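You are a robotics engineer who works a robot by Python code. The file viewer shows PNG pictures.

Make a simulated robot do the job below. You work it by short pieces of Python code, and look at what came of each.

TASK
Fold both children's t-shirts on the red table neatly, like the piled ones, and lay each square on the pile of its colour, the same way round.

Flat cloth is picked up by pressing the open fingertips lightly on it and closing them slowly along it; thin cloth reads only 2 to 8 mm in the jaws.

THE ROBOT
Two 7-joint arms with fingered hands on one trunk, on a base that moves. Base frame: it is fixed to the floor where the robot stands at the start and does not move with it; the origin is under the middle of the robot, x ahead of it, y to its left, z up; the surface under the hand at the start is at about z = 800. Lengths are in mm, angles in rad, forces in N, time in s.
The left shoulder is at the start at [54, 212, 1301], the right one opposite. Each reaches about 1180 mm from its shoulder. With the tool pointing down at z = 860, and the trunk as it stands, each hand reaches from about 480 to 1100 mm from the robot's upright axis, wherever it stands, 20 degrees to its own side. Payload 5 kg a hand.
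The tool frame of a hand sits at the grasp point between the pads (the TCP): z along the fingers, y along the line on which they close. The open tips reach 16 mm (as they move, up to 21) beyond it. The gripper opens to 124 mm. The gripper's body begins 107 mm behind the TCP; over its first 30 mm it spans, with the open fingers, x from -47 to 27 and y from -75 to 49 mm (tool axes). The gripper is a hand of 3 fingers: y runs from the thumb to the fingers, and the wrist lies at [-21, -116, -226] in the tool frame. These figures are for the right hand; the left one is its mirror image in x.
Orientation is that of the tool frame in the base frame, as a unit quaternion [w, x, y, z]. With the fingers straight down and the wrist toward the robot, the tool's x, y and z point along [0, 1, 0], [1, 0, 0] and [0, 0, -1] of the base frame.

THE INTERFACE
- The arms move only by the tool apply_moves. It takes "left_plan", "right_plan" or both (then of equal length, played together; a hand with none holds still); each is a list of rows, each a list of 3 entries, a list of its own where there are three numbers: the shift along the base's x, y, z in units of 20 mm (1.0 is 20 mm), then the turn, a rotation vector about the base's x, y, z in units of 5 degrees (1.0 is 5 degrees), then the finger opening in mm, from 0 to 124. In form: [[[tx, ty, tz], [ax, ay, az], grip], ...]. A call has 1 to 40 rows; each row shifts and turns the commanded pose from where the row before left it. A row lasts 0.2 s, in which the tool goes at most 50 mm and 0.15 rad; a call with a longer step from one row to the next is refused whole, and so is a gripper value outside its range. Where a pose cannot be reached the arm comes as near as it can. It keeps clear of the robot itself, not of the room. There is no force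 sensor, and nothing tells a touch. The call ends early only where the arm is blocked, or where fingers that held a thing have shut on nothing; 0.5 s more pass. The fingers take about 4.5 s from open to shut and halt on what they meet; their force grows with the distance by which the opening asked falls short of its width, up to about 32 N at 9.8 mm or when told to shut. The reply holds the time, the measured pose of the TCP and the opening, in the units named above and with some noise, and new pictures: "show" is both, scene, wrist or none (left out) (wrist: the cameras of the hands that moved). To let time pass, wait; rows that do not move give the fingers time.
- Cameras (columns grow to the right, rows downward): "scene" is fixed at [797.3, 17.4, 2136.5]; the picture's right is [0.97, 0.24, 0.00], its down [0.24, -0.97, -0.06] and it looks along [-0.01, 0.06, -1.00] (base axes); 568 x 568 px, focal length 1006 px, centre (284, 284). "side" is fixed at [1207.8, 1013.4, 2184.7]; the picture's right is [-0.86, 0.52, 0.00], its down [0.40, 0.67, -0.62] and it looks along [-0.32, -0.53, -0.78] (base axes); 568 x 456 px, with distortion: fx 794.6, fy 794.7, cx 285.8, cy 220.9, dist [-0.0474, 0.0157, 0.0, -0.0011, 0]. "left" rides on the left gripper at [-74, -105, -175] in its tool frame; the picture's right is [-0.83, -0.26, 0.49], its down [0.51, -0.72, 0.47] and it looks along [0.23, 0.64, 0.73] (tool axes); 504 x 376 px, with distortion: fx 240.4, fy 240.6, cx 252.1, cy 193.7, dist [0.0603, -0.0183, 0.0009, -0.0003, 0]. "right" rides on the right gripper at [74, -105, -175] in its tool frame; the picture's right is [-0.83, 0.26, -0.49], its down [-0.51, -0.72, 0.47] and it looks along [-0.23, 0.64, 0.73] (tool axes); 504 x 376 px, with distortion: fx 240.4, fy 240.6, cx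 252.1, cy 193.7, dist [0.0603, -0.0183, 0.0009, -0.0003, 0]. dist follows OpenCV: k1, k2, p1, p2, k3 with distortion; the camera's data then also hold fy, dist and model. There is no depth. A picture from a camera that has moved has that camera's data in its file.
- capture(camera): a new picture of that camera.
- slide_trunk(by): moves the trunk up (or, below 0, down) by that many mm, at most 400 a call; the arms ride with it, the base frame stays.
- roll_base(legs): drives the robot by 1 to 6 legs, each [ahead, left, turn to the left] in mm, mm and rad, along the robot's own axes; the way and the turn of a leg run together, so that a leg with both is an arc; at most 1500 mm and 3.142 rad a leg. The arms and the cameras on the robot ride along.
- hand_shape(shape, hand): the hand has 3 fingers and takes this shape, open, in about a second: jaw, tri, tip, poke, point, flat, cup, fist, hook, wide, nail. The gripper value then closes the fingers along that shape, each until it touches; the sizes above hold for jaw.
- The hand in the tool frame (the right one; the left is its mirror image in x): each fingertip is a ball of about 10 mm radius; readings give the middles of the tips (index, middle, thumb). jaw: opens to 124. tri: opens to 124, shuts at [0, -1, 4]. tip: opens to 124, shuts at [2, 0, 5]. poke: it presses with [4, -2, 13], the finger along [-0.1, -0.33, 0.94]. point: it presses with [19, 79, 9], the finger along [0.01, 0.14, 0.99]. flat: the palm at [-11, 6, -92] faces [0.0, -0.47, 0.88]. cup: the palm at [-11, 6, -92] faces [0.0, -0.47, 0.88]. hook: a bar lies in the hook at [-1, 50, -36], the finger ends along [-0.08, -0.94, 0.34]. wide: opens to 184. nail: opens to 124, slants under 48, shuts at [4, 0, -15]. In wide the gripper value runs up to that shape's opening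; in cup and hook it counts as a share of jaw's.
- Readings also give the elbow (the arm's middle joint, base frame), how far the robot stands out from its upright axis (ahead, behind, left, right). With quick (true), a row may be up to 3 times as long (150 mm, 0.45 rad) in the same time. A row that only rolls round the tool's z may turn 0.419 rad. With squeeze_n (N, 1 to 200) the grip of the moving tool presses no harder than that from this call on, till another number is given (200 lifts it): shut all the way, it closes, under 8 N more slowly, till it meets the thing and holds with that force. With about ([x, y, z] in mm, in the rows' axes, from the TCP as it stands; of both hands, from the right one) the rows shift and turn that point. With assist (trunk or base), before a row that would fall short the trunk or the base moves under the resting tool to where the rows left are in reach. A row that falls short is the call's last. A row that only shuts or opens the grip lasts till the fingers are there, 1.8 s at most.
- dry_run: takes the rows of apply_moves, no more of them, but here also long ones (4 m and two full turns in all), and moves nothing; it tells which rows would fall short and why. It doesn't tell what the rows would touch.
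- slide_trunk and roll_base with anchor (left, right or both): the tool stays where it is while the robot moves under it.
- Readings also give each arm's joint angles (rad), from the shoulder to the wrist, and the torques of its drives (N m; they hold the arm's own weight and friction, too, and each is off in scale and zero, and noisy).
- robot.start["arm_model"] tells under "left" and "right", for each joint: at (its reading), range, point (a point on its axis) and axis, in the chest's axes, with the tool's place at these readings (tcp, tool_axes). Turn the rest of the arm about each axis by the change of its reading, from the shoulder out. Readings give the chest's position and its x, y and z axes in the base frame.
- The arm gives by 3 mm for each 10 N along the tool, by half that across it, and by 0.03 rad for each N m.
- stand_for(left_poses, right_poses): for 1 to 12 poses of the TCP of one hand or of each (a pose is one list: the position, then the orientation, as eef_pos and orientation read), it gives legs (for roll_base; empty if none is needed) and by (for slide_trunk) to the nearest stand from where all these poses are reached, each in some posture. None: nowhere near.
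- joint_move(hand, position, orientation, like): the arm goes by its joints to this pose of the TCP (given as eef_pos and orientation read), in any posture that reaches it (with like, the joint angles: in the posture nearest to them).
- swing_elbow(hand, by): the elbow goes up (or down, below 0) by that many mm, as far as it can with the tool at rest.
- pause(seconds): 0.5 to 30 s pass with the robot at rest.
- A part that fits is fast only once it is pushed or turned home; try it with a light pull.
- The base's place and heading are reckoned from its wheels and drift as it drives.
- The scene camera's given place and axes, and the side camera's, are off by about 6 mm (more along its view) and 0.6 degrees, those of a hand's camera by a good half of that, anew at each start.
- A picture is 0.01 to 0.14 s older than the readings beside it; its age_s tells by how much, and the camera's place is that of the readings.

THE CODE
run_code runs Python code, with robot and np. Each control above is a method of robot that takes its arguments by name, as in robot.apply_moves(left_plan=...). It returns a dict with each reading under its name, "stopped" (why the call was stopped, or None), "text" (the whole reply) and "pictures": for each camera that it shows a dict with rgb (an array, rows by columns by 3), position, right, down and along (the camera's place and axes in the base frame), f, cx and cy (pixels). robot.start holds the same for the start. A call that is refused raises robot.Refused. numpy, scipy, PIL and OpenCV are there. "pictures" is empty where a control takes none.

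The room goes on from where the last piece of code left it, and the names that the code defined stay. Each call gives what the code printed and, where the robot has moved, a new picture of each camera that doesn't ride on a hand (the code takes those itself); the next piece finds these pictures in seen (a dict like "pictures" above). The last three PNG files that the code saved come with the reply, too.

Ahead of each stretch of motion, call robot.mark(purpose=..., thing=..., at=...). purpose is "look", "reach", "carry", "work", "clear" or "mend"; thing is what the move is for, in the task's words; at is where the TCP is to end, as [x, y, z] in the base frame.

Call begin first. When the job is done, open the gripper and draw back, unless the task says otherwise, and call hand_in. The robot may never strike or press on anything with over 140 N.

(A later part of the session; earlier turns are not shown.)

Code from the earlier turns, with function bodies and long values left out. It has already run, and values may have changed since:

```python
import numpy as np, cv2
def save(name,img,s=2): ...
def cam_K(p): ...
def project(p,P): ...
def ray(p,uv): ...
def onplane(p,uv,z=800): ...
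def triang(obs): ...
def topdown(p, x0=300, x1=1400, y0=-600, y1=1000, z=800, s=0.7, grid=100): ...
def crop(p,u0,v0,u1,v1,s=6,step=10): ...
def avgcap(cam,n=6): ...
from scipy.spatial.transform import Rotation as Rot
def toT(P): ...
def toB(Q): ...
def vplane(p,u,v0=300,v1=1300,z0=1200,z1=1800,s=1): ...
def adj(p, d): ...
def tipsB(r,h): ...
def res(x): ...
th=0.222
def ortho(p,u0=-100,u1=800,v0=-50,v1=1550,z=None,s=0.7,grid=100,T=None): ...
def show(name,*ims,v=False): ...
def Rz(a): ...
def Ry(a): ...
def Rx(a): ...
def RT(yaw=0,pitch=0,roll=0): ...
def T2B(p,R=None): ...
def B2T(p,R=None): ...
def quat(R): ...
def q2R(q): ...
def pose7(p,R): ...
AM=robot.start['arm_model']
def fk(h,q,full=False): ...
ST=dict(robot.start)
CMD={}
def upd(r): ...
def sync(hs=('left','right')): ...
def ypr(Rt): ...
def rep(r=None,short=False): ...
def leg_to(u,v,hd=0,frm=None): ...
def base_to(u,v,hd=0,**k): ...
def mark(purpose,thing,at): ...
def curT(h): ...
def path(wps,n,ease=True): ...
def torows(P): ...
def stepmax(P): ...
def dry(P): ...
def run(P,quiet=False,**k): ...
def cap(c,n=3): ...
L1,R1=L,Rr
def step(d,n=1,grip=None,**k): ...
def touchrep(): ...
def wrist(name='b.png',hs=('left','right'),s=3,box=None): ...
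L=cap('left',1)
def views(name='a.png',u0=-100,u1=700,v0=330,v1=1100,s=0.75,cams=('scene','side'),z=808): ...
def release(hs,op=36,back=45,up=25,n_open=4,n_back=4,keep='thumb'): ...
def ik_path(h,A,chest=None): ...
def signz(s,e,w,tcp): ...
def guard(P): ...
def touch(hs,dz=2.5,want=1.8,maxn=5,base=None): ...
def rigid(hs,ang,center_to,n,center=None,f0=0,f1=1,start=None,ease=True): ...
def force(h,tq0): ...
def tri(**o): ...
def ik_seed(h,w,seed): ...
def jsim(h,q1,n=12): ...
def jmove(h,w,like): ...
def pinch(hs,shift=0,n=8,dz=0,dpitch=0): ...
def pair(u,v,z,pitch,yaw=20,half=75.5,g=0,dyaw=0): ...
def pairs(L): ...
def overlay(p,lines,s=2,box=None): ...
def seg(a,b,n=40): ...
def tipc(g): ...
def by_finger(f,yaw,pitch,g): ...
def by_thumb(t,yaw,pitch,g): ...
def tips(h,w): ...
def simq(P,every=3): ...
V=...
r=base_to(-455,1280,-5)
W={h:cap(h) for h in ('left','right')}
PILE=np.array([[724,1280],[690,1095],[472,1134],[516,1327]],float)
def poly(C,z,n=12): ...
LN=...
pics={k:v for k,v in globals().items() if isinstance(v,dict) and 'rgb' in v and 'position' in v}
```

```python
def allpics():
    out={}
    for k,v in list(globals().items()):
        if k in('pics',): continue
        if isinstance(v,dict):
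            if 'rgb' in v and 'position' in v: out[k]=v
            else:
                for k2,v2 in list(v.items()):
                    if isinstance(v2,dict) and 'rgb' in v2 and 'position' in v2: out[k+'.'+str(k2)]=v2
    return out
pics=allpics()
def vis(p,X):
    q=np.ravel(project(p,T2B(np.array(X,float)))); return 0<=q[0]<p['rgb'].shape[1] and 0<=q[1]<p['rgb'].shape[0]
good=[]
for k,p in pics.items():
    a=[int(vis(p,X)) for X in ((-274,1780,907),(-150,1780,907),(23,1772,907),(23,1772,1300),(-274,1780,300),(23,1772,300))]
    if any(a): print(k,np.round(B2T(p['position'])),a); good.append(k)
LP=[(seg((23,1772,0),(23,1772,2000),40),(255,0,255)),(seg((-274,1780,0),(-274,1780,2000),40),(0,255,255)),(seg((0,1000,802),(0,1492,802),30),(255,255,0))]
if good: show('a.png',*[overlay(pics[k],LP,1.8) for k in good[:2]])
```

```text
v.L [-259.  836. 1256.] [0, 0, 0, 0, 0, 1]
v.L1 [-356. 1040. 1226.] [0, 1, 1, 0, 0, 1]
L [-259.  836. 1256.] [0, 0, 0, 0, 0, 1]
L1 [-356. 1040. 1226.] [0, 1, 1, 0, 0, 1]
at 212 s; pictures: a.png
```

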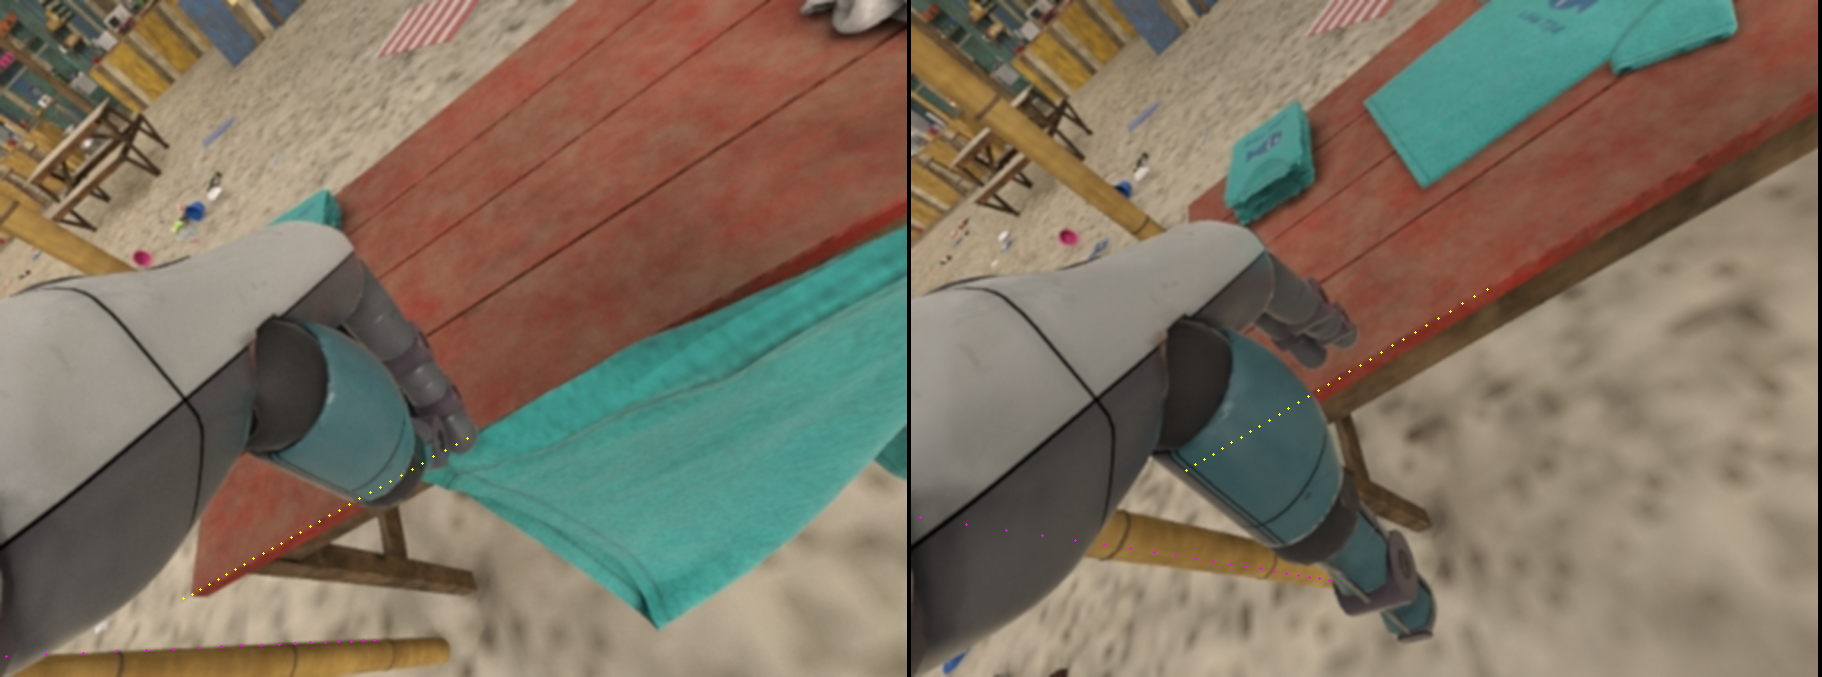

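```python
print('foot',np.round(B2T(onplane(L,(444/1.8,651/1.8),0))))
def bearing(p,px):
    d=ray(p,px)[0];a=B2T(p['position']);b=B2T(p['position']+d*1000);return a[:2],(b-a)[:2]/np.linalg.norm((b-a)[:2]),b[2]-a[2]
def inter(A,B):
    t=np.linalg.solve(np.c_[A[1],-B[1]],B[0]-A[0]);return np.round(A[0]+t[0]*A[1])
bL=[bearing(L,(x/1.8,y/1.8)) for x,y in ((420,652),(293,661),(200,666))]
b1=[bearing(L1,((x-911)/1.8,y/1.8)) for x,y in ((1125,535),(1200,549),(1272,560))]
for b in bL+b1: print(np.round(np.degrees(np.arctan2(b[1][1],b[1][0])),2))
for a,b in zip(bL,b1): print(inter(a,b))
print(np.round(np.degrees([np.arctan2(*bearing(L1,((x-911)/1.8,y/1.8))[1][::-1]) for x,y in ((1128,511),(1122,558))]),2))
P=path(pairs([dict(u=400,v=1190,z=1075,pitch=40,yaw=25,half=67,dyaw=-8),dict(u=660,v=1197,z=1050,pitch=35,yaw=25,half=67,dyaw=-10)]),20)
simq(P,3);guard(P);dry(P)
```

```text
foot [[ -75. 1548.    0.]]
75.45
75.34
75.07
61.35
61.45
61.14
[ -70. 1563.]
[ -66. 1573.]
[ -62. 1573.]
[58.64 63.88]
l 0 [ 199. 1206. 1060.  -29.   50.   -0.    0.] q [ 0.62  0.57 -0.45  2.27  0.12 -0.71  0.53] el [-268. 1636.  911.] e0
l 3 [ 267. 1229. 1069.  -31.   46.   -0.    0.] q [ 0.8   0.65 -0.5   2.12  0.33 -0.69  0.49] el [-208. 1663.  959.] e0
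l 6 [ 348. 1249. 1074.  -32.   42.   -0.    0.] q [ 1.    0.7  -0.6   1.91  0.55 -0.63  0.39] el [-150. 1673. 1012.] e0
l 9 [ 430. 1257. 1075.  -33.   39.    0.    0.] q [ 1.19  0.67 -0.73  1.65  0.77 -0.57  0.23] el [ -96. 1658. 1056.] e0
l 12 [ 512. 1260. 1071.  -34.   37.    0.    0.] q [ 1.37  0.6  -0.85  1.36  1.03 -0.5  -0.01] el [ -44. 1623. 1100.] e0
l 15 [ 595. 1262. 1062.  -35.   36.    0.    0.] q [ 1.51  0.45 -0.9   0.97  1.4  -0.48 -0.44] el [   5. 1555. 1137.] e0
l 18 [ 666. 1263. 1051.  -35.   35.    0.    0.] q [ 1.7   0.15 -0.68  0.25  1.76 -0.59 -1.16] el [  54. 1418. 1216.] e0
l 19 [ 672. 1263. 1050.  -35.   35.    0.    0.] q [ 1.7   0.15 -0.67  0.24  1.75 -0.59 -1.17] el [  54. 1415. 1216.] e8
r 0 [ 192. 1073. 1061.   21.   49.   -0.    0.] q [ 0.67  0.67 -0.53  2.27  0.05 -0.71  0.69] el [-323.  683.  943.] e0
r 3 [ 255. 1095. 1069.   19.   46.   -0.    0.] q [ 0.85  0.59 -0.6   2.14  0.11 -0.8   0.65] el [-250.  714.  952.] e0
r 6 [ 332. 1116. 1074.   18.   42.   -0.    0.] q [ 1.01  0.49 -0.66  1.95  0.18 -0.85  0.6 ] el [-180.  751.  972.] e0
r 9 [ 410. 1125. 1075.   17.   39.    0.    0.] q [ 1.14  0.41 -0.7   1.72  0.24 -0.82  0.55] el [-126.  784. 1001.] e0
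r 12 [ 490. 1128. 1071.   16.   37.    0.    0.] q [ 1.27  0.33 -0.74  1.45  0.31 -0.74  0.49] el [ -78.  819. 1038.] e0
r 15 [ 572. 1130. 1062.   15.   36.    0.    0.] q [ 1.41  0.23 -0.79  1.11  0.41 -0.61  0.4 ] el [ -33.  865. 1086.] e0
r 18 [ 643. 1131. 1051.   15.   35.    0.    0.] q [ 1.57  0.09 -0.85  0.68  0.62 -0.42  0.2 ] el [   7.  928. 1152.] e0
r 19 [ 648. 1131. 1050.   15.   35.    0.    0.] q [ 1.59  0.08 -0.86  0.63  0.66 -0.39  0.17] el [  10.  936. 1160.] e0
 guard left top under sign -1 elbow end [  54. 1415. 1216.] min elbow z 911 ik err 8
 guard right top under sign 1244 elbow end [  10.  936. 1160.] min elbow z 943 ik err 0
step [2.8232e+01 2.7000e-02]
left hand would fall short: row 20 (row 20: the arm is stretched; short by 5.0 mm and 0.0 rad; the last pose is in reach with the trunk moved by -50.0 mm; with assist the robot looks for a place from which the rows are in reach)
at 212 s; pictures: scene, side
```

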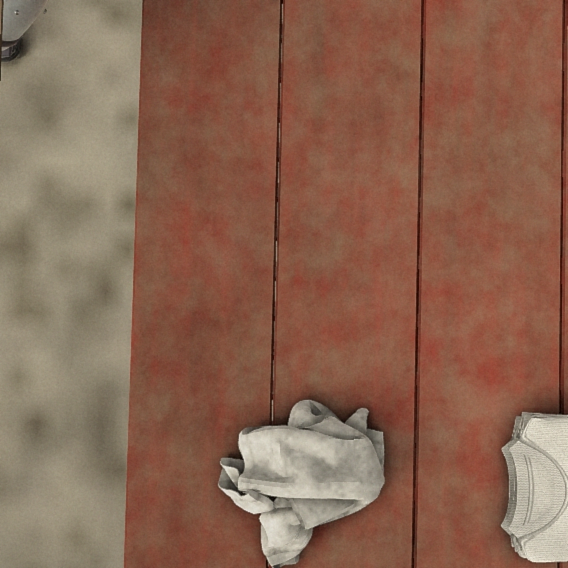

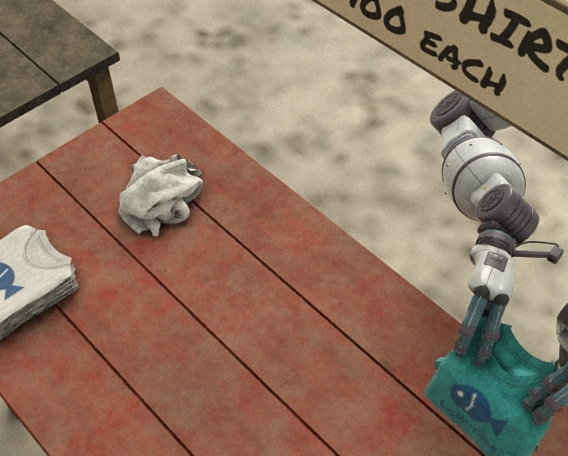

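```python
POST=np.array([-70,1560.]);POSTR=32
def postgap(s,e,w,tcp):
    g=1e9
    for a,b,rad in ((s,e,65),(e,w,85),(w,tcp,60)):
        for f in np.linspace(0,1,25):
            x=a+(b-a)*f; g=min(g,np.linalg.norm(x[:2]-POST)-POSTR-rad)
    return g
def tablegap(s,e,w):
    g=1e9
    for a,b,rad in ((s,e,65),(e,w,85)):
        for f in np.linspace(0,1,25):
            x=a+(b-a)*f; g=min(g,np.hypot(max(0,-x[0]),max(0,x[2]-802))-rad*(1 if b is not w or f<0.7 else 0.65))
    return g
def swing_sim(h,q,dz):
    Cp=np.array(ST['chest position']);Ca=np.array(ST['chest axes']).T
    q=np.array(q,float);p0,R0,pts,ax=fk(h,q,True);z0=(Cp+Ca@pts[3])[2];lo,hi=np.array(AM[h]['range']).T
    for it in range(400):
        p,R,pts,ax=fk(h,q,True);z=(Cp+Ca@pts[3])[2]
        if (z-z0-dz)*np.sign(dz)>=0: break
        J=np.vstack([np.cross(ax,p-pts).T/300,ax.T]);n=np.linalg.svd(J)[2][-1]
        z1=(Cp+Ca@fk(h,q+1e-3*n,True)[2][3])[2]
        if abs(z1-z)<0.01: break
        e=np.concatenate([(p0-p)/300,Rot.from_matrix(R0@R.T).as_rotvec()])
        q=np.clip(q+0.01*n*np.sign((z1-z)*dz)+np.linalg.pinv(J)@e,lo,hi)
    return q,B2T(Cp+Ca@fk(h,q,True)[2][3])
import copy,contextlib
@contextlib.contextmanager
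def whatif(base=None,q=None):
    global ST,CMD
    S0=copy.deepcopy({k:v for k,v in ST.items() if k not in('pictures',)});C0_=copy.deepcopy(CMD)
    try:
        if q:
            for h in q: ST[h+'_joint angles']=list(q[h])
        if base is not None:
            x,y,a=ST['robot x, y, heading'];pb=T2B(np.array([base[0],base[1],0.]));a2=th+np.radians(base[2])
            M=Rz(np.degrees(a2-a));o=np.array([x,y,0.]);o2=np.array([pb[0],pb[1],0.])
            ST['chest position']=list(o2+M@(np.array(ST['chest position'])-o));ST['chest axes']=(M@np.array(ST['chest axes']).T).T.tolist()
            for h in CMD: CMD[h]=(o2+M@(CMD[h][0]-o),M@CMD[h][1])
        yield
    finally:
        ST.update(S0);CMD.update(C0_)
def report(P,every=4):
    for h,A in P.items():
        o=ik_path(h,A)
        print(h,'post gap %.0f'%min(postgap(s,e,w,a[:3]) for (s,e,w,q,er),a in zip(o,A)),'table gap %.0f'%min(tablegap(s,e,w) for (s,e,w,q,er) in o),'sign top %.0f'%max(signz(s,e,w,a[:3]) for (s,e,w,q,er),a in zip(o,A)),'ikerr %.0f'%max(x[4] for x in o),'min q4 %.2f'%min(x[3][3] for x in o))
        if every:
          for i in list(range(0,len(A),every))+[len(A)-1]: print('  ',i,np.round(A[i][:5]),'q',np.round(o[i][3],2),'el',np.round(o[i][1]))
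print(type(CMD['left']),CMD['left'])
for h in ('left','right'):
    for dz in (-30,-50,-70,-100): 
        q,e=swing_sim(h,ST[h+'_joint angles'],dz);print(h,dz,np.round(q,2),np.round(e))
o=ik_path('left',[curT('left')])[0];print('gap now',postgap(o[0],o[1],o[2],curT('left')[:3]))
```

```text
<class 'tuple'> (array([ 619. ,  742.7, 1059.5]), array([[ 2.78096594e-01,  6.19586734e-01,  7.34012645e-01],
       [ 9.60552994e-01, -1.78999188e-01, -2.12831474e-01],
       [-4.79890585e-04,  7.64245752e-01, -6.44924957e-01]]))
left -30 [ 0.55  0.45 -0.36  2.29  0.2  -0.74  0.32] [-294. 1587.  877.]
left -50 [ 0.51  0.34 -0.28  2.29  0.28 -0.77  0.16] [-309. 1544.  857.]
left -70 [ 0.47  0.2  -0.19  2.29  0.37 -0.82 -0.05] [-327. 1482.  837.]
left -100 [ 0.45  0.03 -0.09  2.29  0.45 -0.89 -0.28] [-342. 1405.  827.]
right -30 [ 0.59  0.59 -0.42  2.28  0.14 -0.7   0.51] [-341.  717.  912.]
right -50 [ 0.56  0.51 -0.36  2.28  0.2  -0.72  0.38] [-350.  747.  892.]
right -70 [ 0.53  0.43 -0.3   2.28  0.27 -0.74  0.25] [-357.  781.  873.]
right -100 [ 0.48  0.24 -0.18  2.28  0.39 -0.81 -0.03] [-368.  862.  842.]
gap now -14.368552334270674
at 212 s; pictures: none, as the robot has not moved
```

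```python
def lay_wps(cu=584,cv=1206,ang=-10,yaw=23):
    ax=np.array([np.cos(np.radians(ang)),np.sin(np.radians(ang))])
    def at(s,z,p): 
        c=np.array([cu,cv])+ax*s; return dict(u=c[0],v=c[1],z=z,pitch=p,yaw=yaw,half=67,dyaw=ang)
    return at
at=lay_wps()
for dl,dr in ((-68,-50),(-76,-70),(-80,-85)):
  qs={'left':swing_sim('left',ST['left_joint angles'],dl)[0],'right':swing_sim('right',ST['right_joint angles'],dr)[0]}
  for base in ((-430,1130,0),(-420,1150,-4),(-420,1100,4)):
    print('=====',dl,dr,base)
    with whatif(base,qs):
        P=path(pairs([at(-180,1075,48),at(78,1055,48),at(76,1020,50),at(40,945,55),at(-45,876,58)]),30)
        report(P,0)
        for h in P:
            o=ik_path(h,P[h]);print('   ',h,[tuple(np.round(o[i][1]).astype(int).tolist()) for i in (0,6,12,18,24,29)],np.round(o[18][3],2),np.round(o[-1][3],2))
```

```text
===== -68 -50 (-430, 1130, 0)
left post gap -107 table gap 19 sign top -1 ikerr 0 min q4 0.73
right post gap 396 table gap 1 sign top 1169 ikerr 0 min q4 1.06
    left [(-287, 1443, 841), (-196, 1573, 923), (-75, 1539, 985), (36, 1434, 1076), (-15, 1404, 993), (-91, 1411, 923)] [ 1.37  0.22 -0.35  0.81  1.51 -0.55 -1.07] [ 0.94  0.15 -0.05  1.02  1.84 -0.62 -1.66]
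    right [(-259, 702, 888), (-172, 871, 869), (-78, 895, 926), (10, 901, 1016), (-65, 945, 937), (-144, 968, 884)] [ 1.23  0.07 -0.45  1.11  0.01 -0.44  0.37] [ 0.8  -0.09 -0.21  1.24 -0.31 -0.02  0.32]
===== -68 -50 (-420, 1150, -4)
left post gap -116 table gap 13 sign top -1 ikerr 0 min q4 0.89
right post gap 397 table gap 2 sign top 1173 ikerr 0 min q4 1.04
    left [(-257, 1453, 841), (-184, 1582, 913), (-71, 1559, 970), (42, 1466, 1051), (-15, 1429, 968), (-92, 1433, 906)] [ 1.29  0.31 -0.35  0.96  1.41 -0.52 -0.9 ] [ 0.86  0.2  -0.03  1.13  1.83 -0.56 -1.6 ]
    right [(-279, 711, 889), (-180, 874, 869), (-86, 901, 924), (6, 907, 1019), (-65, 949, 940), (-145, 969, 885)] [ 1.24  0.04 -0.49  1.11  0.05 -0.43  0.35] [ 0.81 -0.09 -0.29  1.24 -0.25 -0.02  0.29]
===== -68 -50 (-420, 1100, 4)
left post gap -95 table gap 21 sign top -1 ikerr 0 min q4 0.67
right post gap 397 table gap -5 sign top 1150 ikerr 0 min q4 1.14
    left [(-299, 1423, 842), (-200, 1563, 934), (-73, 1517, 995), (35, 1412, 1086), (-14, 1386, 1002), (-89, 1393, 930)] [ 1.4   0.17 -0.35  0.75  1.56 -0.59 -1.15] [ 0.97  0.13 -0.07  0.98  1.85 -0.66 -1.67]
    right [(-220, 686, 888), (-153, 867, 865), (-61, 885, 919), (21, 888, 998), (-62, 935, 921), (-142, 962, 875)] [ 1.18  0.09 -0.39  1.19 -0.06 -0.49  0.4 ] [ 0.76 -0.1  -0.15  1.3  -0.43 -0.05  0.38]
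===== -76 -70 (-430, 1130, 0)
left post gap -73 table gap 18 sign top -1 ikerr 0 min q4 0.73
right post gap 396 table gap 1 sign top 1168 ikerr 0 min q4 1.06
    left [(-293, 1403, 833), (-195, 1528, 899), (-75, 1500, 965), (36, 1417, 1070), (-14, 1390, 992), (-89, 1394, 921)] [ 1.35  0.17 -0.23  0.81  1.4  -0.61 -1.08] [ 0.94  0.11  0.03  1.02  1.75 -0.67 -1.64]
    right [(-269, 737, 870), (-187, 907, 860), (-88, 925, 918), (5, 920, 1009), (-66, 951, 936), (-144, 969, 884)] [ 1.21  0.02 -0.36  1.11  0.04 -0.44  0.25] [ 0.8  -0.09 -0.21  1.24 -0.19 -0.02  0.2 ]
===== -76 -70 (-420, 1150, -4)
left post gap -86 table gap 12 sign top -1 ikerr 0 min q4 0.89
right post gap 397 table gap 2 sign top 1173 ikerr 0 min q4 1.04
    left [(-266, 1413, 833), (-185, 1537, 890), (-71, 1519, 948), (41, 1442, 1041), (-15, 1411, 965), (-91, 1413, 903)] [ 1.27  0.25 -0.22  0.96  1.31 -0.59 -0.92] [ 0.86  0.15  0.05  1.13  1.74 -0.61 -1.58]
    right [(-287, 746, 870), (-194, 911, 860), (-95, 931, 916), (2, 925, 1012), (-66, 953, 939), (-145, 970, 885)] [ 1.22 -0.   -0.41  1.11  0.08 -0.43  0.23] [ 0.81 -0.09 -0.28  1.24 -0.13 -0.02  0.17]
===== -76 -70 (-420, 1100, 4)
left post gap -62 table gap 21 sign top -1 ikerr 0 min q4 0.67
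right post gap 397 table gap -5 sign top 1149 ikerr 0 min q4 1.14
    left [(-302, 1383, 833), (-197, 1517, 908), (-71, 1480, 976), (36, 1397, 1081), (-13, 1373, 1001), (-87, 1376, 928)] [ 1.39  0.13 -0.24  0.75  1.45 -0.64 -1.15] [ 0.97  0.08  0.01  0.98  1.76 -0.71 -1.66]
    right [(-232, 720, 869), (-171, 904, 857), (-72, 916, 912), (15, 909, 991), (-64, 943, 920), (-143, 964, 875)] [ 1.16  0.04 -0.31  1.19 -0.03 -0.48  0.28] [ 0.76 -0.11 -0.14  1.3  -0.3  -0.05  0.25]
===== -80 -85 (-430, 1130, 0)
left post gap -35 table gap 18 sign top -1 ikerr 0 min q4 0.73
right post gap 396 table gap 1 sign top 1168 ikerr 0 min q4 1.06
    left [(-298, 1358, 828), (-191, 1477, 881), (-72, 1459, 951), (37, 1398, 1066), (-13, 1375, 991), (-87, 1374, 921)] [ 1.35  0.13 -0.11  0.81  1.3  -0.66 -1.1 ] [ 0.94  0.06  0.12  1.02  1.65 -0.72 -1.63]
    right [(-277, 771, 855), (-200, 941, 856), (-96, 953, 913), (1, 937, 1005), (-67, 955, 936), (-145, 970, 884)] [ 1.2  -0.02 -0.29  1.11  0.07 -0.44  0.14] [ 0.8  -0.09 -0.21  1.24 -0.09 -0.02  0.09]
===== -80 -85 (-420, 1150, -4)
left post gap -45 table gap 12 sign top -1 ikerr 0 min q4 0.89
right post gap 397 table gap 2 sign top 1172 ikerr 0 min q4 1.04
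    left [(-273, 1368, 828), (-183, 1486, 872), (-69, 1475, 933), (41, 1418, 1034), (-14, 1392, 963), (-90, 1391, 901)] [ 1.26  0.19 -0.09  0.96  1.21 -0.65 -0.96] [ 0.87  0.1   0.14  1.13  1.64 -0.67 -1.56]
    right [(-293, 781, 855), (-205, 945, 855), (-103, 959, 911), (-1, 942, 1007), (-67, 958, 939), (-145, 971, 885)] [ 1.21 -0.04 -0.34  1.11  0.11 -0.43  0.12] [ 0.8  -0.09 -0.28  1.24 -0.02 -0.02  0.06]
===== -80 -85 (-420, 1100, 4)
left post gap -24 table gap 20 sign top -1 ikerr 0 min q4 0.67
right post gap 397 table gap -4 sign top 1148 ikerr 0 min q4 1.14
    left [(-303, 1337, 829), (-191, 1466, 888), (-68, 1441, 962), (37, 1381, 1078), (-11, 1360, 1000), (-84, 1357, 928)] [ 1.38  0.09 -0.12  0.75  1.35 -0.68 -1.17] [ 0.97  0.04  0.1   0.98  1.66 -0.76 -1.65]
    right [(-243, 753, 855), (-185, 938, 853), (-82, 945, 908), (10, 927, 987), (-66, 949, 920), (-143, 966, 875)] [ 1.15 -0.   -0.24  1.19 -0.   -0.48  0.17] [ 0.76 -0.11 -0.13  1.3  -0.19 -0.04  0.14]
at 212 s; pictures: none, as the robot has not moved
```

```python
def lay2(cu=584,cv=1206,ang=-10,yl=-22,yr=27):
    ax=np.array([np.cos(np.radians(ang)),np.sin(np.radians(ang))]);lt=np.array([-ax[1],ax[0]])
    def at(s,z,p,t=0,half=67):
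        c=np.array([cu,cv])+ax*s+lt*t
        return [*(c+lt*half),z,yl,p,0,0],[*(c-lt*half),z,yr,p,0,0]
    return at
def WP(L): return {'left':[x[0] for x in L],'right':[x[1] for x in L]}
at=lay2()
for dl,dr in ((-76,0),(-82,0)):
  qs={'left':swing_sim('left',ST['left_joint angles'],dl)[0]}
  for base in ((-420,1100,4),(-410,1060,6),(-400,1020,8),(-410,1100,0),(-400,1060,2)):
    print('=====',dl,dr,base)
    with whatif(base,qs):
        P=path(WP([at(-120,1075,48,-50),at(78,1055,48),at(76,1020,48),at(40,945,52),at(-45,878,54)]),30)
        report(P,0)
        for h in P:
            o=ik_path(h,P[h]);print('   ',h,[tuple(np.round(o[i][1]).astype(int).tolist()) for i in (0,6,12,18,24,29)],np.round(o[18][3],2),np.round(o[-1][3],2))
```

```text
===== -76 0 (-420, 1100, 4)
left post gap 33 table gap 26 sign top -1 ikerr 0 min q4 0.88
right post gap 499 table gap 25 sign top 1211 ikerr 0 min q4 1.08
    left [(-302, 1377, 832), (-186, 1402, 872), (-77, 1410, 944), (17, 1398, 1048), (-42, 1389, 971), (-116, 1398, 911)] [ 1.31  0.14 -0.32  0.92  1.09 -0.44 -0.72] [ 0.9   0.15 -0.18  1.15  1.6  -0.36 -1.35]
    right [(-189, 617, 943), (-104, 663, 959), (-19, 714, 1004), (58, 776, 1079), (-9, 807, 975), (-82, 818, 911)] [ 1.38  0.37 -0.87  1.12  0.43 -0.26  0.46] [ 0.89  0.23 -0.53  1.29  0.1  -0.07  0.34]
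===== -76 0 (-410, 1060, 6)
left post gap 45 table gap 26 sign top -1 ikerr 0 min q4 0.87
right post gap 517 table gap 15 sign top 1206 ikerr 0 min q4 1.13
    left [(-302, 1341, 833), (-188, 1389, 876), (-79, 1398, 948), (16, 1377, 1049), (-42, 1360, 971), (-115, 1367, 912)] [ 1.31  0.15 -0.31  0.92  1.17 -0.47 -0.8 ] [ 0.9   0.14 -0.14  1.14  1.61 -0.43 -1.39]
    right [(-163, 586, 942), (-82, 651, 947), (-2, 703, 989), (70, 761, 1059), (-3, 795, 959), (-77, 809, 898)] [ 1.33  0.34 -0.79  1.17  0.32 -0.32  0.5 ] [ 0.86  0.19 -0.48  1.32 -0.04 -0.11  0.41]
===== -76 0 (-400, 1020, 8)
left post gap 58 table gap 28 sign top -1 ikerr 0 min q4 0.85
right post gap 529 table gap 7 sign top 1206 ikerr 0 min q4 1.17
    left [(-301, 1306, 833), (-192, 1376, 881), (-83, 1385, 953), (16, 1354, 1052), (-40, 1333, 974), (-112, 1337, 914)] [ 1.31  0.15 -0.29  0.9   1.24 -0.5  -0.88] [ 0.91  0.14 -0.1   1.12  1.62 -0.5  -1.42]
    right [(-136, 555, 941), (-60, 639, 937), (14, 693, 976), (82, 748, 1043), (4, 783, 946), (-72, 799, 889)] [ 1.29  0.31 -0.73  1.21  0.22 -0.37  0.53] [ 0.83  0.14 -0.44  1.34 -0.17 -0.14  0.47]
===== -76 0 (-410, 1100, 0)
left post gap 25 table gap 19 sign top -1 ikerr 0 min q4 1.01
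right post gap 525 table gap 26 sign top 1211 ikerr 0 min q4 1.05
    left [(-274, 1368, 832), (-174, 1403, 868), (-70, 1413, 931), (22, 1405, 1023), (-41, 1411, 955), (-115, 1421, 902)] [ 1.23  0.21 -0.25  1.05  0.98 -0.47 -0.61] [ 0.84  0.24 -0.18  1.25  1.58 -0.31 -1.26]
    right [(-213, 603, 942), (-109, 664, 956), (-20, 718, 1003), (57, 778, 1082), (-10, 808, 978), (-83, 819, 913)] [ 1.4   0.29 -0.91  1.09  0.44 -0.25  0.45] [ 0.92  0.19 -0.59  1.27  0.12 -0.07  0.32]
===== -76 0 (-400, 1060, 2)
left post gap 41 table gap 18 sign top -1 ikerr 0 min q4 1.00
right post gap 530 table gap 17 sign top 1206 ikerr 0 min q4 1.11
    left [(-273, 1334, 832), (-177, 1391, 871), (-73, 1402, 935), (21, 1386, 1025), (-42, 1378, 953), (-116, 1384, 901)] [ 1.23  0.23 -0.25  1.05  1.07 -0.49 -0.68] [ 0.84  0.23 -0.12  1.24  1.59 -0.39 -1.31]
    right [(-186, 570, 942), (-87, 651, 944), (-4, 706, 988), (68, 763, 1061), (-4, 797, 961), (-78, 810, 900)] [ 1.35  0.27 -0.83  1.14  0.32 -0.31  0.49] [ 0.88  0.14 -0.54  1.3  -0.03 -0.1   0.39]
===== -82 0 (-420, 1100, 4)
left post gap 68 table gap 22 sign top -1 ikerr 0 min q4 0.88
right post gap 499 table gap 25 sign top 1211 ikerr 0 min q4 1.08
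    left [(-303, 1331, 828), (-186, 1359, 866), (-76, 1374, 937), (17, 1373, 1042), (-42, 1366, 967), (-115, 1371, 907)] [ 1.29  0.08 -0.18  0.92  1.02 -0.5  -0.79] [ 0.89  0.09 -0.07  1.15  1.5  -0.43 -1.36]
    right [(-189, 617, 943), (-104, 663, 959), (-19, 714, 1004), (58, 776, 1079), (-9, 807, 975), (-82, 818, 911)] [ 1.38  0.37 -0.87  1.12  0.43 -0.26  0.46] [ 0.89  0.23 -0.53  1.29  0.1  -0.07  0.34]
===== -82 0 (-410, 1060, 6)
left post gap 82 table gap 23 sign top -1 ikerr 0 min q4 0.87
right post gap 517 table gap 15 sign top 1206 ikerr 0 min q4 1.13
    left [(-302, 1296, 828), (-186, 1345, 868), (-76, 1361, 939), (17, 1352, 1043), (-41, 1339, 968), (-113, 1341, 908)] [ 1.29  0.08 -0.17  0.92  1.09 -0.53 -0.86] [ 0.9   0.08 -0.03  1.14  1.51 -0.5  -1.39]
    right [(-163, 586, 942), (-82, 651, 947), (-2, 703, 989), (70, 761, 1059), (-3, 795, 959), (-77, 809, 898)] [ 1.33  0.34 -0.79  1.17  0.32 -0.32  0.5 ] [ 0.86  0.19 -0.48  1.32 -0.04 -0.11  0.41]
===== -82 0 (-400, 1020, 8)
left post gap 95 table gap 26 sign top -1 ikerr 0 min q4 0.85
right post gap 529 table gap 7 sign top 1206 ikerr 0 min q4 1.17
    left [(-300, 1261, 828), (-187, 1331, 871), (-78, 1346, 943), (18, 1331, 1046), (-38, 1313, 971), (-109, 1313, 911)] [ 1.3   0.09 -0.16  0.9   1.15 -0.57 -0.93] [ 0.91  0.08 -0.    1.12  1.52 -0.56 -1.42]
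    right [(-136, 555, 941), (-60, 639, 937), (14, 693, 976), (82, 748, 1043), (4, 783, 946), (-72, 799, 889)] [ 1.29  0.31 -0.73  1.21  0.22 -0.37  0.53] [ 0.83  0.14 -0.44  1.34 -0.17 -0.14  0.47]
===== -82 0 (-410, 1100, 0)
left post gap 55 table gap 13 sign top -1 ikerr 0 min q4 1.01
right post gap 525 table gap 26 sign top 1211 ikerr 0 min q4 1.05
    left [(-278, 1324, 828), (-174, 1360, 860), (-69, 1376, 924), (23, 1376, 1016), (-42, 1380, 947), (-115, 1388, 894)] [ 1.22  0.14 -0.12  1.05  0.94 -0.54 -0.7 ] [ 0.83  0.17 -0.06  1.25  1.47 -0.4  -1.27]
    right [(-213, 603, 942), (-109, 664, 956), (-20, 718, 1003), (57, 778, 1082), (-10, 808, 978), (-83, 819, 913)] [ 1.4   0.29 -0.91  1.09  0.44 -0.25  0.45] [ 0.92  0.19 -0.59  1.27  0.12 -0.07  0.32]
===== -82 0 (-400, 1060, 2)
left post gap 80 table gap 13 sign top -1 ikerr 0 min q4 1.00
right post gap 530 table gap 17 sign top 1206 ikerr 0 min q4 1.11
    left [(-276, 1289, 828), (-175, 1346, 862), (-70, 1363, 926), (22, 1357, 1017), (-41, 1351, 947), (-114, 1354, 894)] [ 1.22  0.16 -0.12  1.05  1.01 -0.56 -0.76] [ 0.83  0.15 -0.01  1.24  1.49 -0.47 -1.32]
    right [(-186, 570, 942), (-87, 651, 944), (-4, 706, 988), (68, 763, 1061), (-4, 797, 961), (-78, 810, 900)] [ 1.35  0.27 -0.83  1.14  0.32 -0.31  0.49] [ 0.88  0.14 -0.54  1.3  -0.03 -0.1   0.39]
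at 212 s; pictures: none, as the robot has not moved
```

```python
mark('mend','teal t-shirt',[190,1138,1060])
r=robot.swing_elbow(hand='left',by=-80);upd(r);rep(r);print(r['stopped'])
el=B2T(np.array(ST['left_elbow']))
if el[1]<1500:
    mark('carry','teal t-shirt',[255,1140,1060])
    r=base_to(-425,1100,4)
    W={h:cap(h) for h in ('left','right')}
    show('b.png',overlay(W['left'],LN,1.9),overlay(W['right'],LN,1.9))
```

```text
left [ 193.5 1205.2 1059.5] ypr [-28.4  49.8  -0.1] err [0.  0.5 0. ] open 0.0 elbow [-337. 1438.  830.] q [ 0.46  0.1  -0.13  2.29  0.41 -0.86 -0.18]
right [ 186.8 1071.1 1060.4] ypr [20.7 49.6 -0.1] err [0.1 0.4 0.2] open 2.9 elbow [-330.  680.  943.] q [ 0.65  0.68 -0.52  2.28  0.04 -0.69  0.69]
base [-485.5 1193.5] -4.1 chest [-451. 1190. 1308.] t 213.5
None
left [ 244.6 1204.4 1059.1] ypr [-20.9  49.7  -0. ] err [0. 0. 0.] open 0.0 elbow [-313. 1368.  830.] q [ 0.46  0.11 -0.14  2.28  0.42 -0.86 -0.18]
right [ 256.1 1070.9 1059.9] ypr [28.5 49.6  0. ] err [0. 0. 0.] open 2.9 elbow [-202.  615.  943.] q [ 0.65  0.68 -0.52  2.28  0.04 -0.69  0.69]
base [-429.4 1099.9] 3.8 chest [-392. 1102. 1308.] t 215.5
at 216 s; pictures: scene, side, b.png
```

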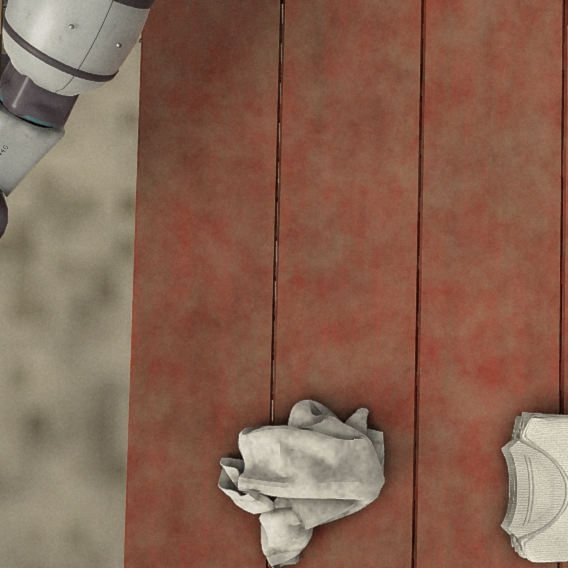

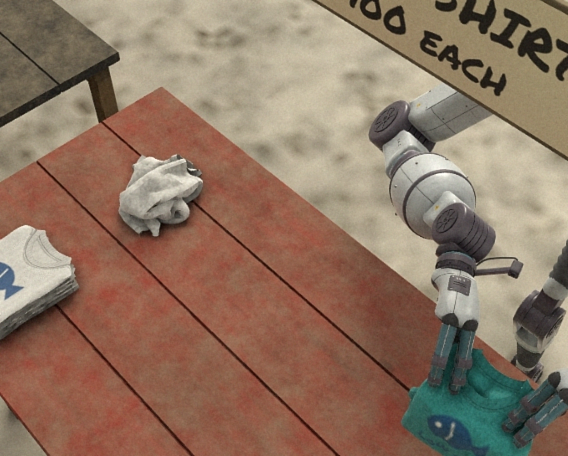

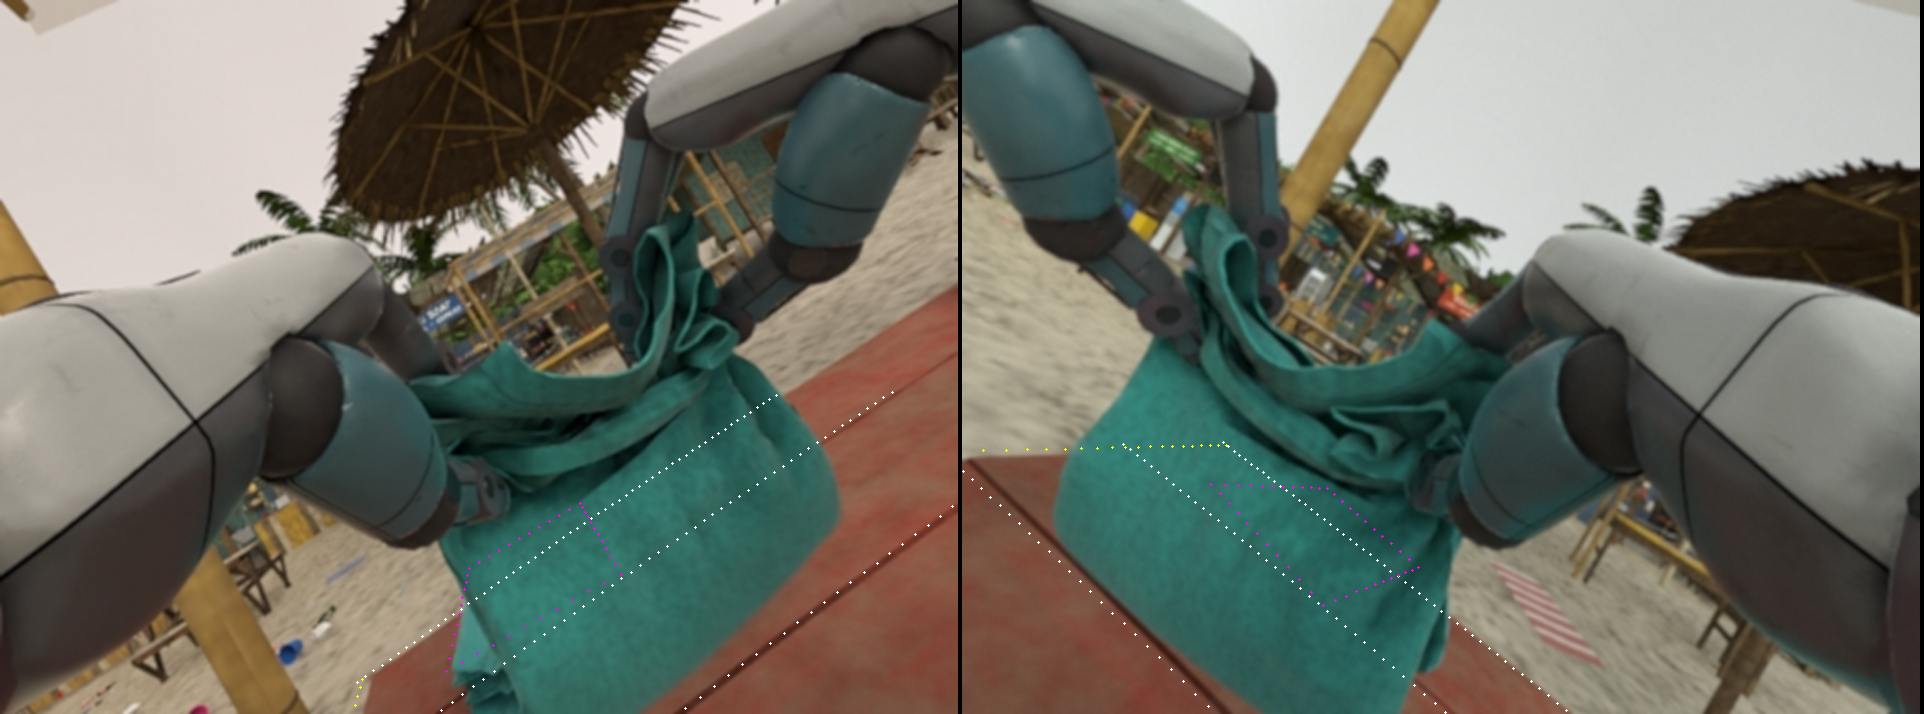

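```python
Wa=dict(W)
at=lay2(cv=1202)
P=path(WP([at(-170,1085,42,-72)]),8)
report(P,0)
if dry(P):
    mark('carry','teal t-shirt',[404,1160,1085])
    r=run(P)
    W={h:cap(h) for h in ('left','right')}
    show('b.png',overlay(W['left'],LN,1.9),overlay(W['right'],LN,1.9))
    show('a.png',ortho(Wa['left'],420,800,1100,1520,z=857,s=1.8,grid=50),ortho(W['left'],420,800,1100,1520,z=857,s=1.8,grid=50))
```

```text
left post gap 66 table gap 77 sign top -1 ikerr 0 min q4 1.87
right post gap 498 table gap 119 sign top 1158 ikerr 0 min q4 1.97
step [2.9082e+01 2.3000e-02]
every row is in reach
left [ 415.1 1227.1 1084.6] ypr [-22.3  42.    0.1] err [-0.6  0.5 -0.4] open 0.0 elbow [-137. 1434.  909.] q [ 0.88  0.23 -0.24  1.87  0.51 -0.91 -0.07]
right [ 391.5 1095.2 1085.3] ypr [27.2 42.1 -0.1] err [-0.9  0.5  0.3] open 2.6 elbow [-72. 661. 994.] q [ 1.02  0.6  -0.65  1.97  0.29 -0.8   0.59]
base [-429.4 1099.8] 3.8 chest [-393. 1102. 1308.] t 218.8
at 219 s; pictures: scene, side, b.png, a.png
```

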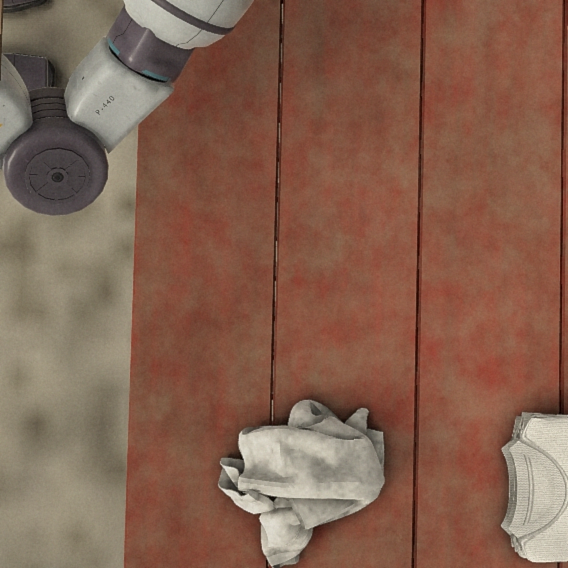

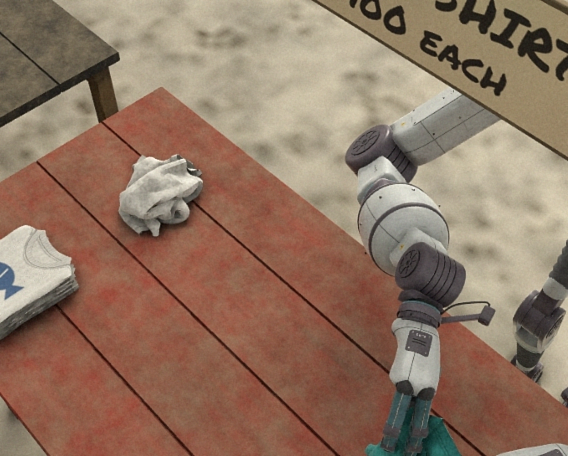

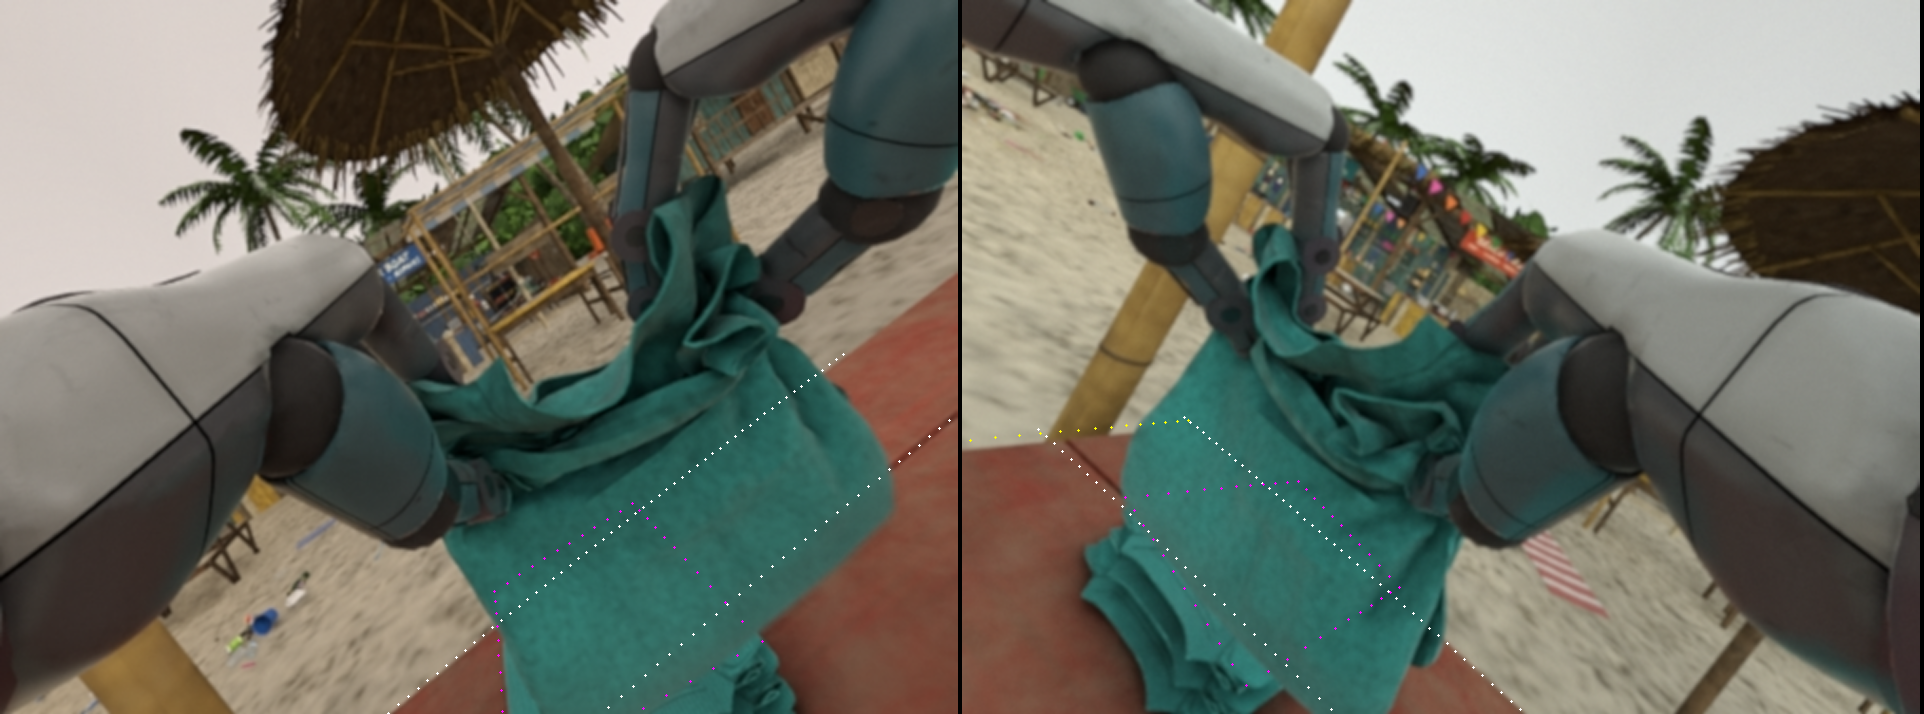

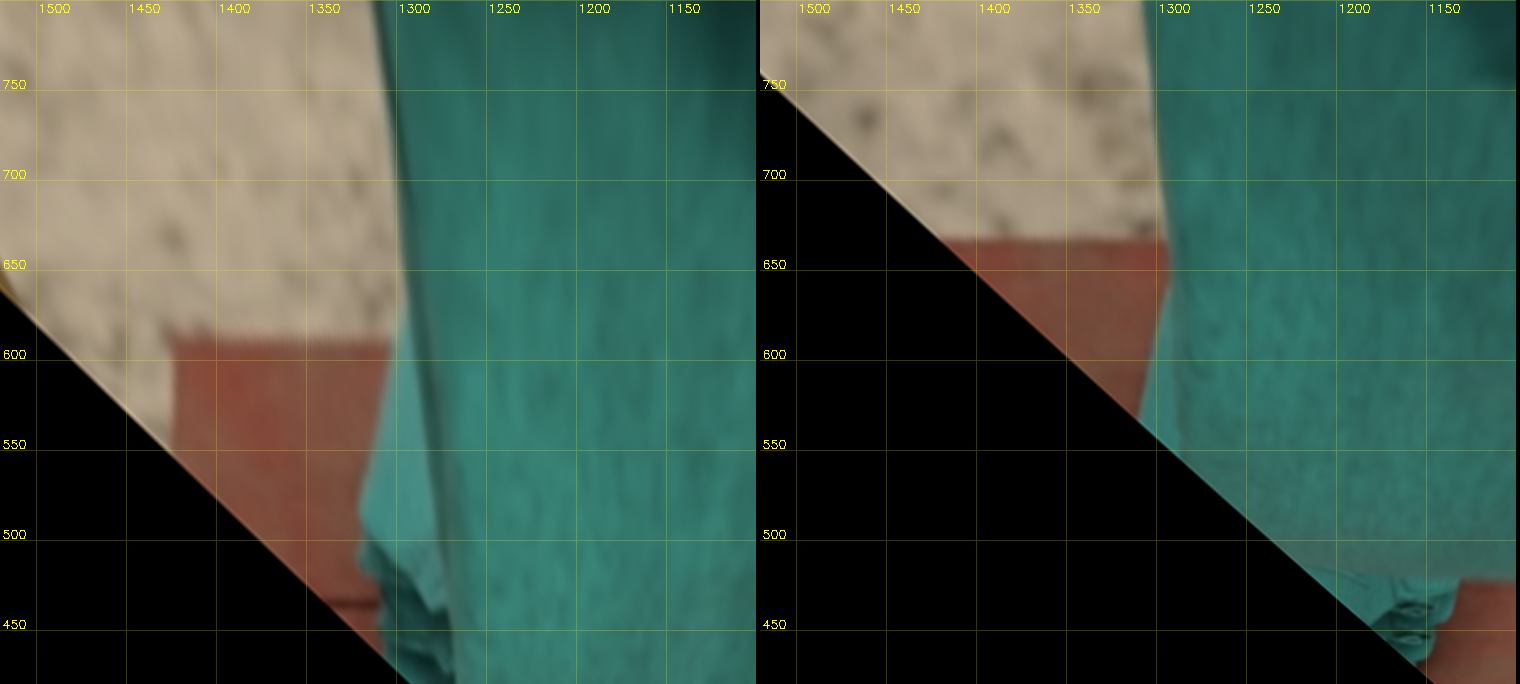

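```python
print('R bottom',tri(scene=(222,156),side=(317,243)))
for z in (890,910,930): print(z,np.round(B2T(onplane(V['scene'],[(186,135),(205,156),(233,156),(241,120)],z))).tolist(), np.round(B2T(onplane(V['side'],[(390,306),(317,243)],z))).tolist())
# bottom silhouette in the hand camera
for px in ((400,330),(440,295)):
    d=ray(W['left'],px)[0];o=B2T(W['left']['position']);e=B2T(W['left']['position']+d*100)-o
    print([np.round(o+e*((u-o[0])/e[0])).tolist() for u in (410,425,440)])
show('a.png',ortho(W['right'],400,620,1100,1400,z=857,s=2.5,grid=50),ortho(W['left'],400,620,1100,1400,z=857,s=2.5,grid=50))
at=lay2(cu=587,cv=1204,ang=-12.5,yl=-24,yr=25)
P=path(WP([at(-40,1085,44,-48),at(55,1072,47,-12),at(80,1045,48,0)]),14)
report(P,3);dry(P)
```

```text
R bottom (array([122.5, 686. , 907.4]), array([2.9, 2.9]))
890 [[73.0, 717.0, 890.0], [98.0, 691.0, 890.0], [133.0, 691.0, 890.0], [142.0, 737.0, 890.0]] [[122.0, 880.0, 890.0], [116.0, 676.0, 890.0]]
910 [[75.0, 712.0, 910.0], [99.0, 687.0, 910.0], [134.0, 688.0, 910.0], [143.0, 733.0, 910.0]] [[132.0, 887.0, 910.0], [127.0, 686.0, 910.0]]
930 [[77.0, 708.0, 930.0], [101.0, 683.0, 930.0], [135.0, 684.0, 930.0], [144.0, 728.0, 930.0]] [[143.0, 894.0, 930.0], [138.0, 696.0, 930.0]]
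[[410.0, 1154.0, 930.0], [425.0, 1148.0, 914.0], [440.0, 1142.0, 898.0]]
[[410.0, 1100.0, 930.0], [425.0, 1090.0, 914.0], [440.0, 1080.0, 899.0]]
left post gap 14 table gap 81 sign top -1 ikerr 0 min q4 0.80
   0 [ 421. 1227. 1085.  -22.   42.] q [ 0.89  0.23 -0.24  1.85  0.51 -0.91 -0.07] el [-134. 1431.  911.]
   3 [ 482. 1228. 1085.  -23.   43.] q [ 0.99  0.22 -0.26  1.66  0.59 -0.82 -0.15] el [ -94. 1430.  940.]
   6 [ 554. 1231. 1085.  -24.   44.] q [ 1.11  0.2  -0.3   1.42  0.7  -0.69 -0.26] el [ -50. 1424.  979.]
   9 [ 628. 1241. 1078.  -24.   46.] q [ 1.25  0.18 -0.35  1.12  0.91 -0.53 -0.48] el [  -7. 1416. 1028.]
   12 [ 677. 1251. 1049.  -24.   48.] q [ 1.36  0.14 -0.36  0.82  1.27 -0.42 -0.87] el [  22. 1399. 1067.]
   13 [ 680. 1252. 1045.  -24.   48.] q [ 1.36  0.14 -0.36  0.8   1.31 -0.42 -0.92] el [  24. 1396. 1069.]
right post gap 531 table gap 120 sign top 1196 ikerr 0 min q4 1.08
   0 [ 397. 1095. 1085.   27.   42.] q [ 1.03  0.59 -0.65  1.96  0.29 -0.8   0.59] el [-70. 662. 995.]
   3 [ 456. 1096. 1085.   26.   43.] q [ 1.1   0.54 -0.67  1.8   0.3  -0.73  0.56] el [ -43.  686. 1005.]
   6 [ 525. 1101. 1085.   25.   44.] q [ 1.19  0.48 -0.7   1.59  0.33 -0.62  0.51] el [  -9.  716. 1023.]
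   9 [ 599. 1110. 1078.   25.   46.] q [ 1.29  0.4  -0.74  1.33  0.37 -0.45  0.45] el [  25.  755. 1049.]
   12 [ 648. 1120. 1049.   25.   48.] q [ 1.35  0.33 -0.79  1.1   0.4  -0.28  0.4 ] el [  46.  791. 1065.]
   13 [ 651. 1121. 1045.   25.   48.] q [ 1.35  0.32 -0.79  1.08  0.4  -0.27  0.4 ] el [  47.  794. 1065.]
step [2.5475e+01 1.4000e-02]
every row is in reach
at 222 s; pictures: scene, side, a.png
```

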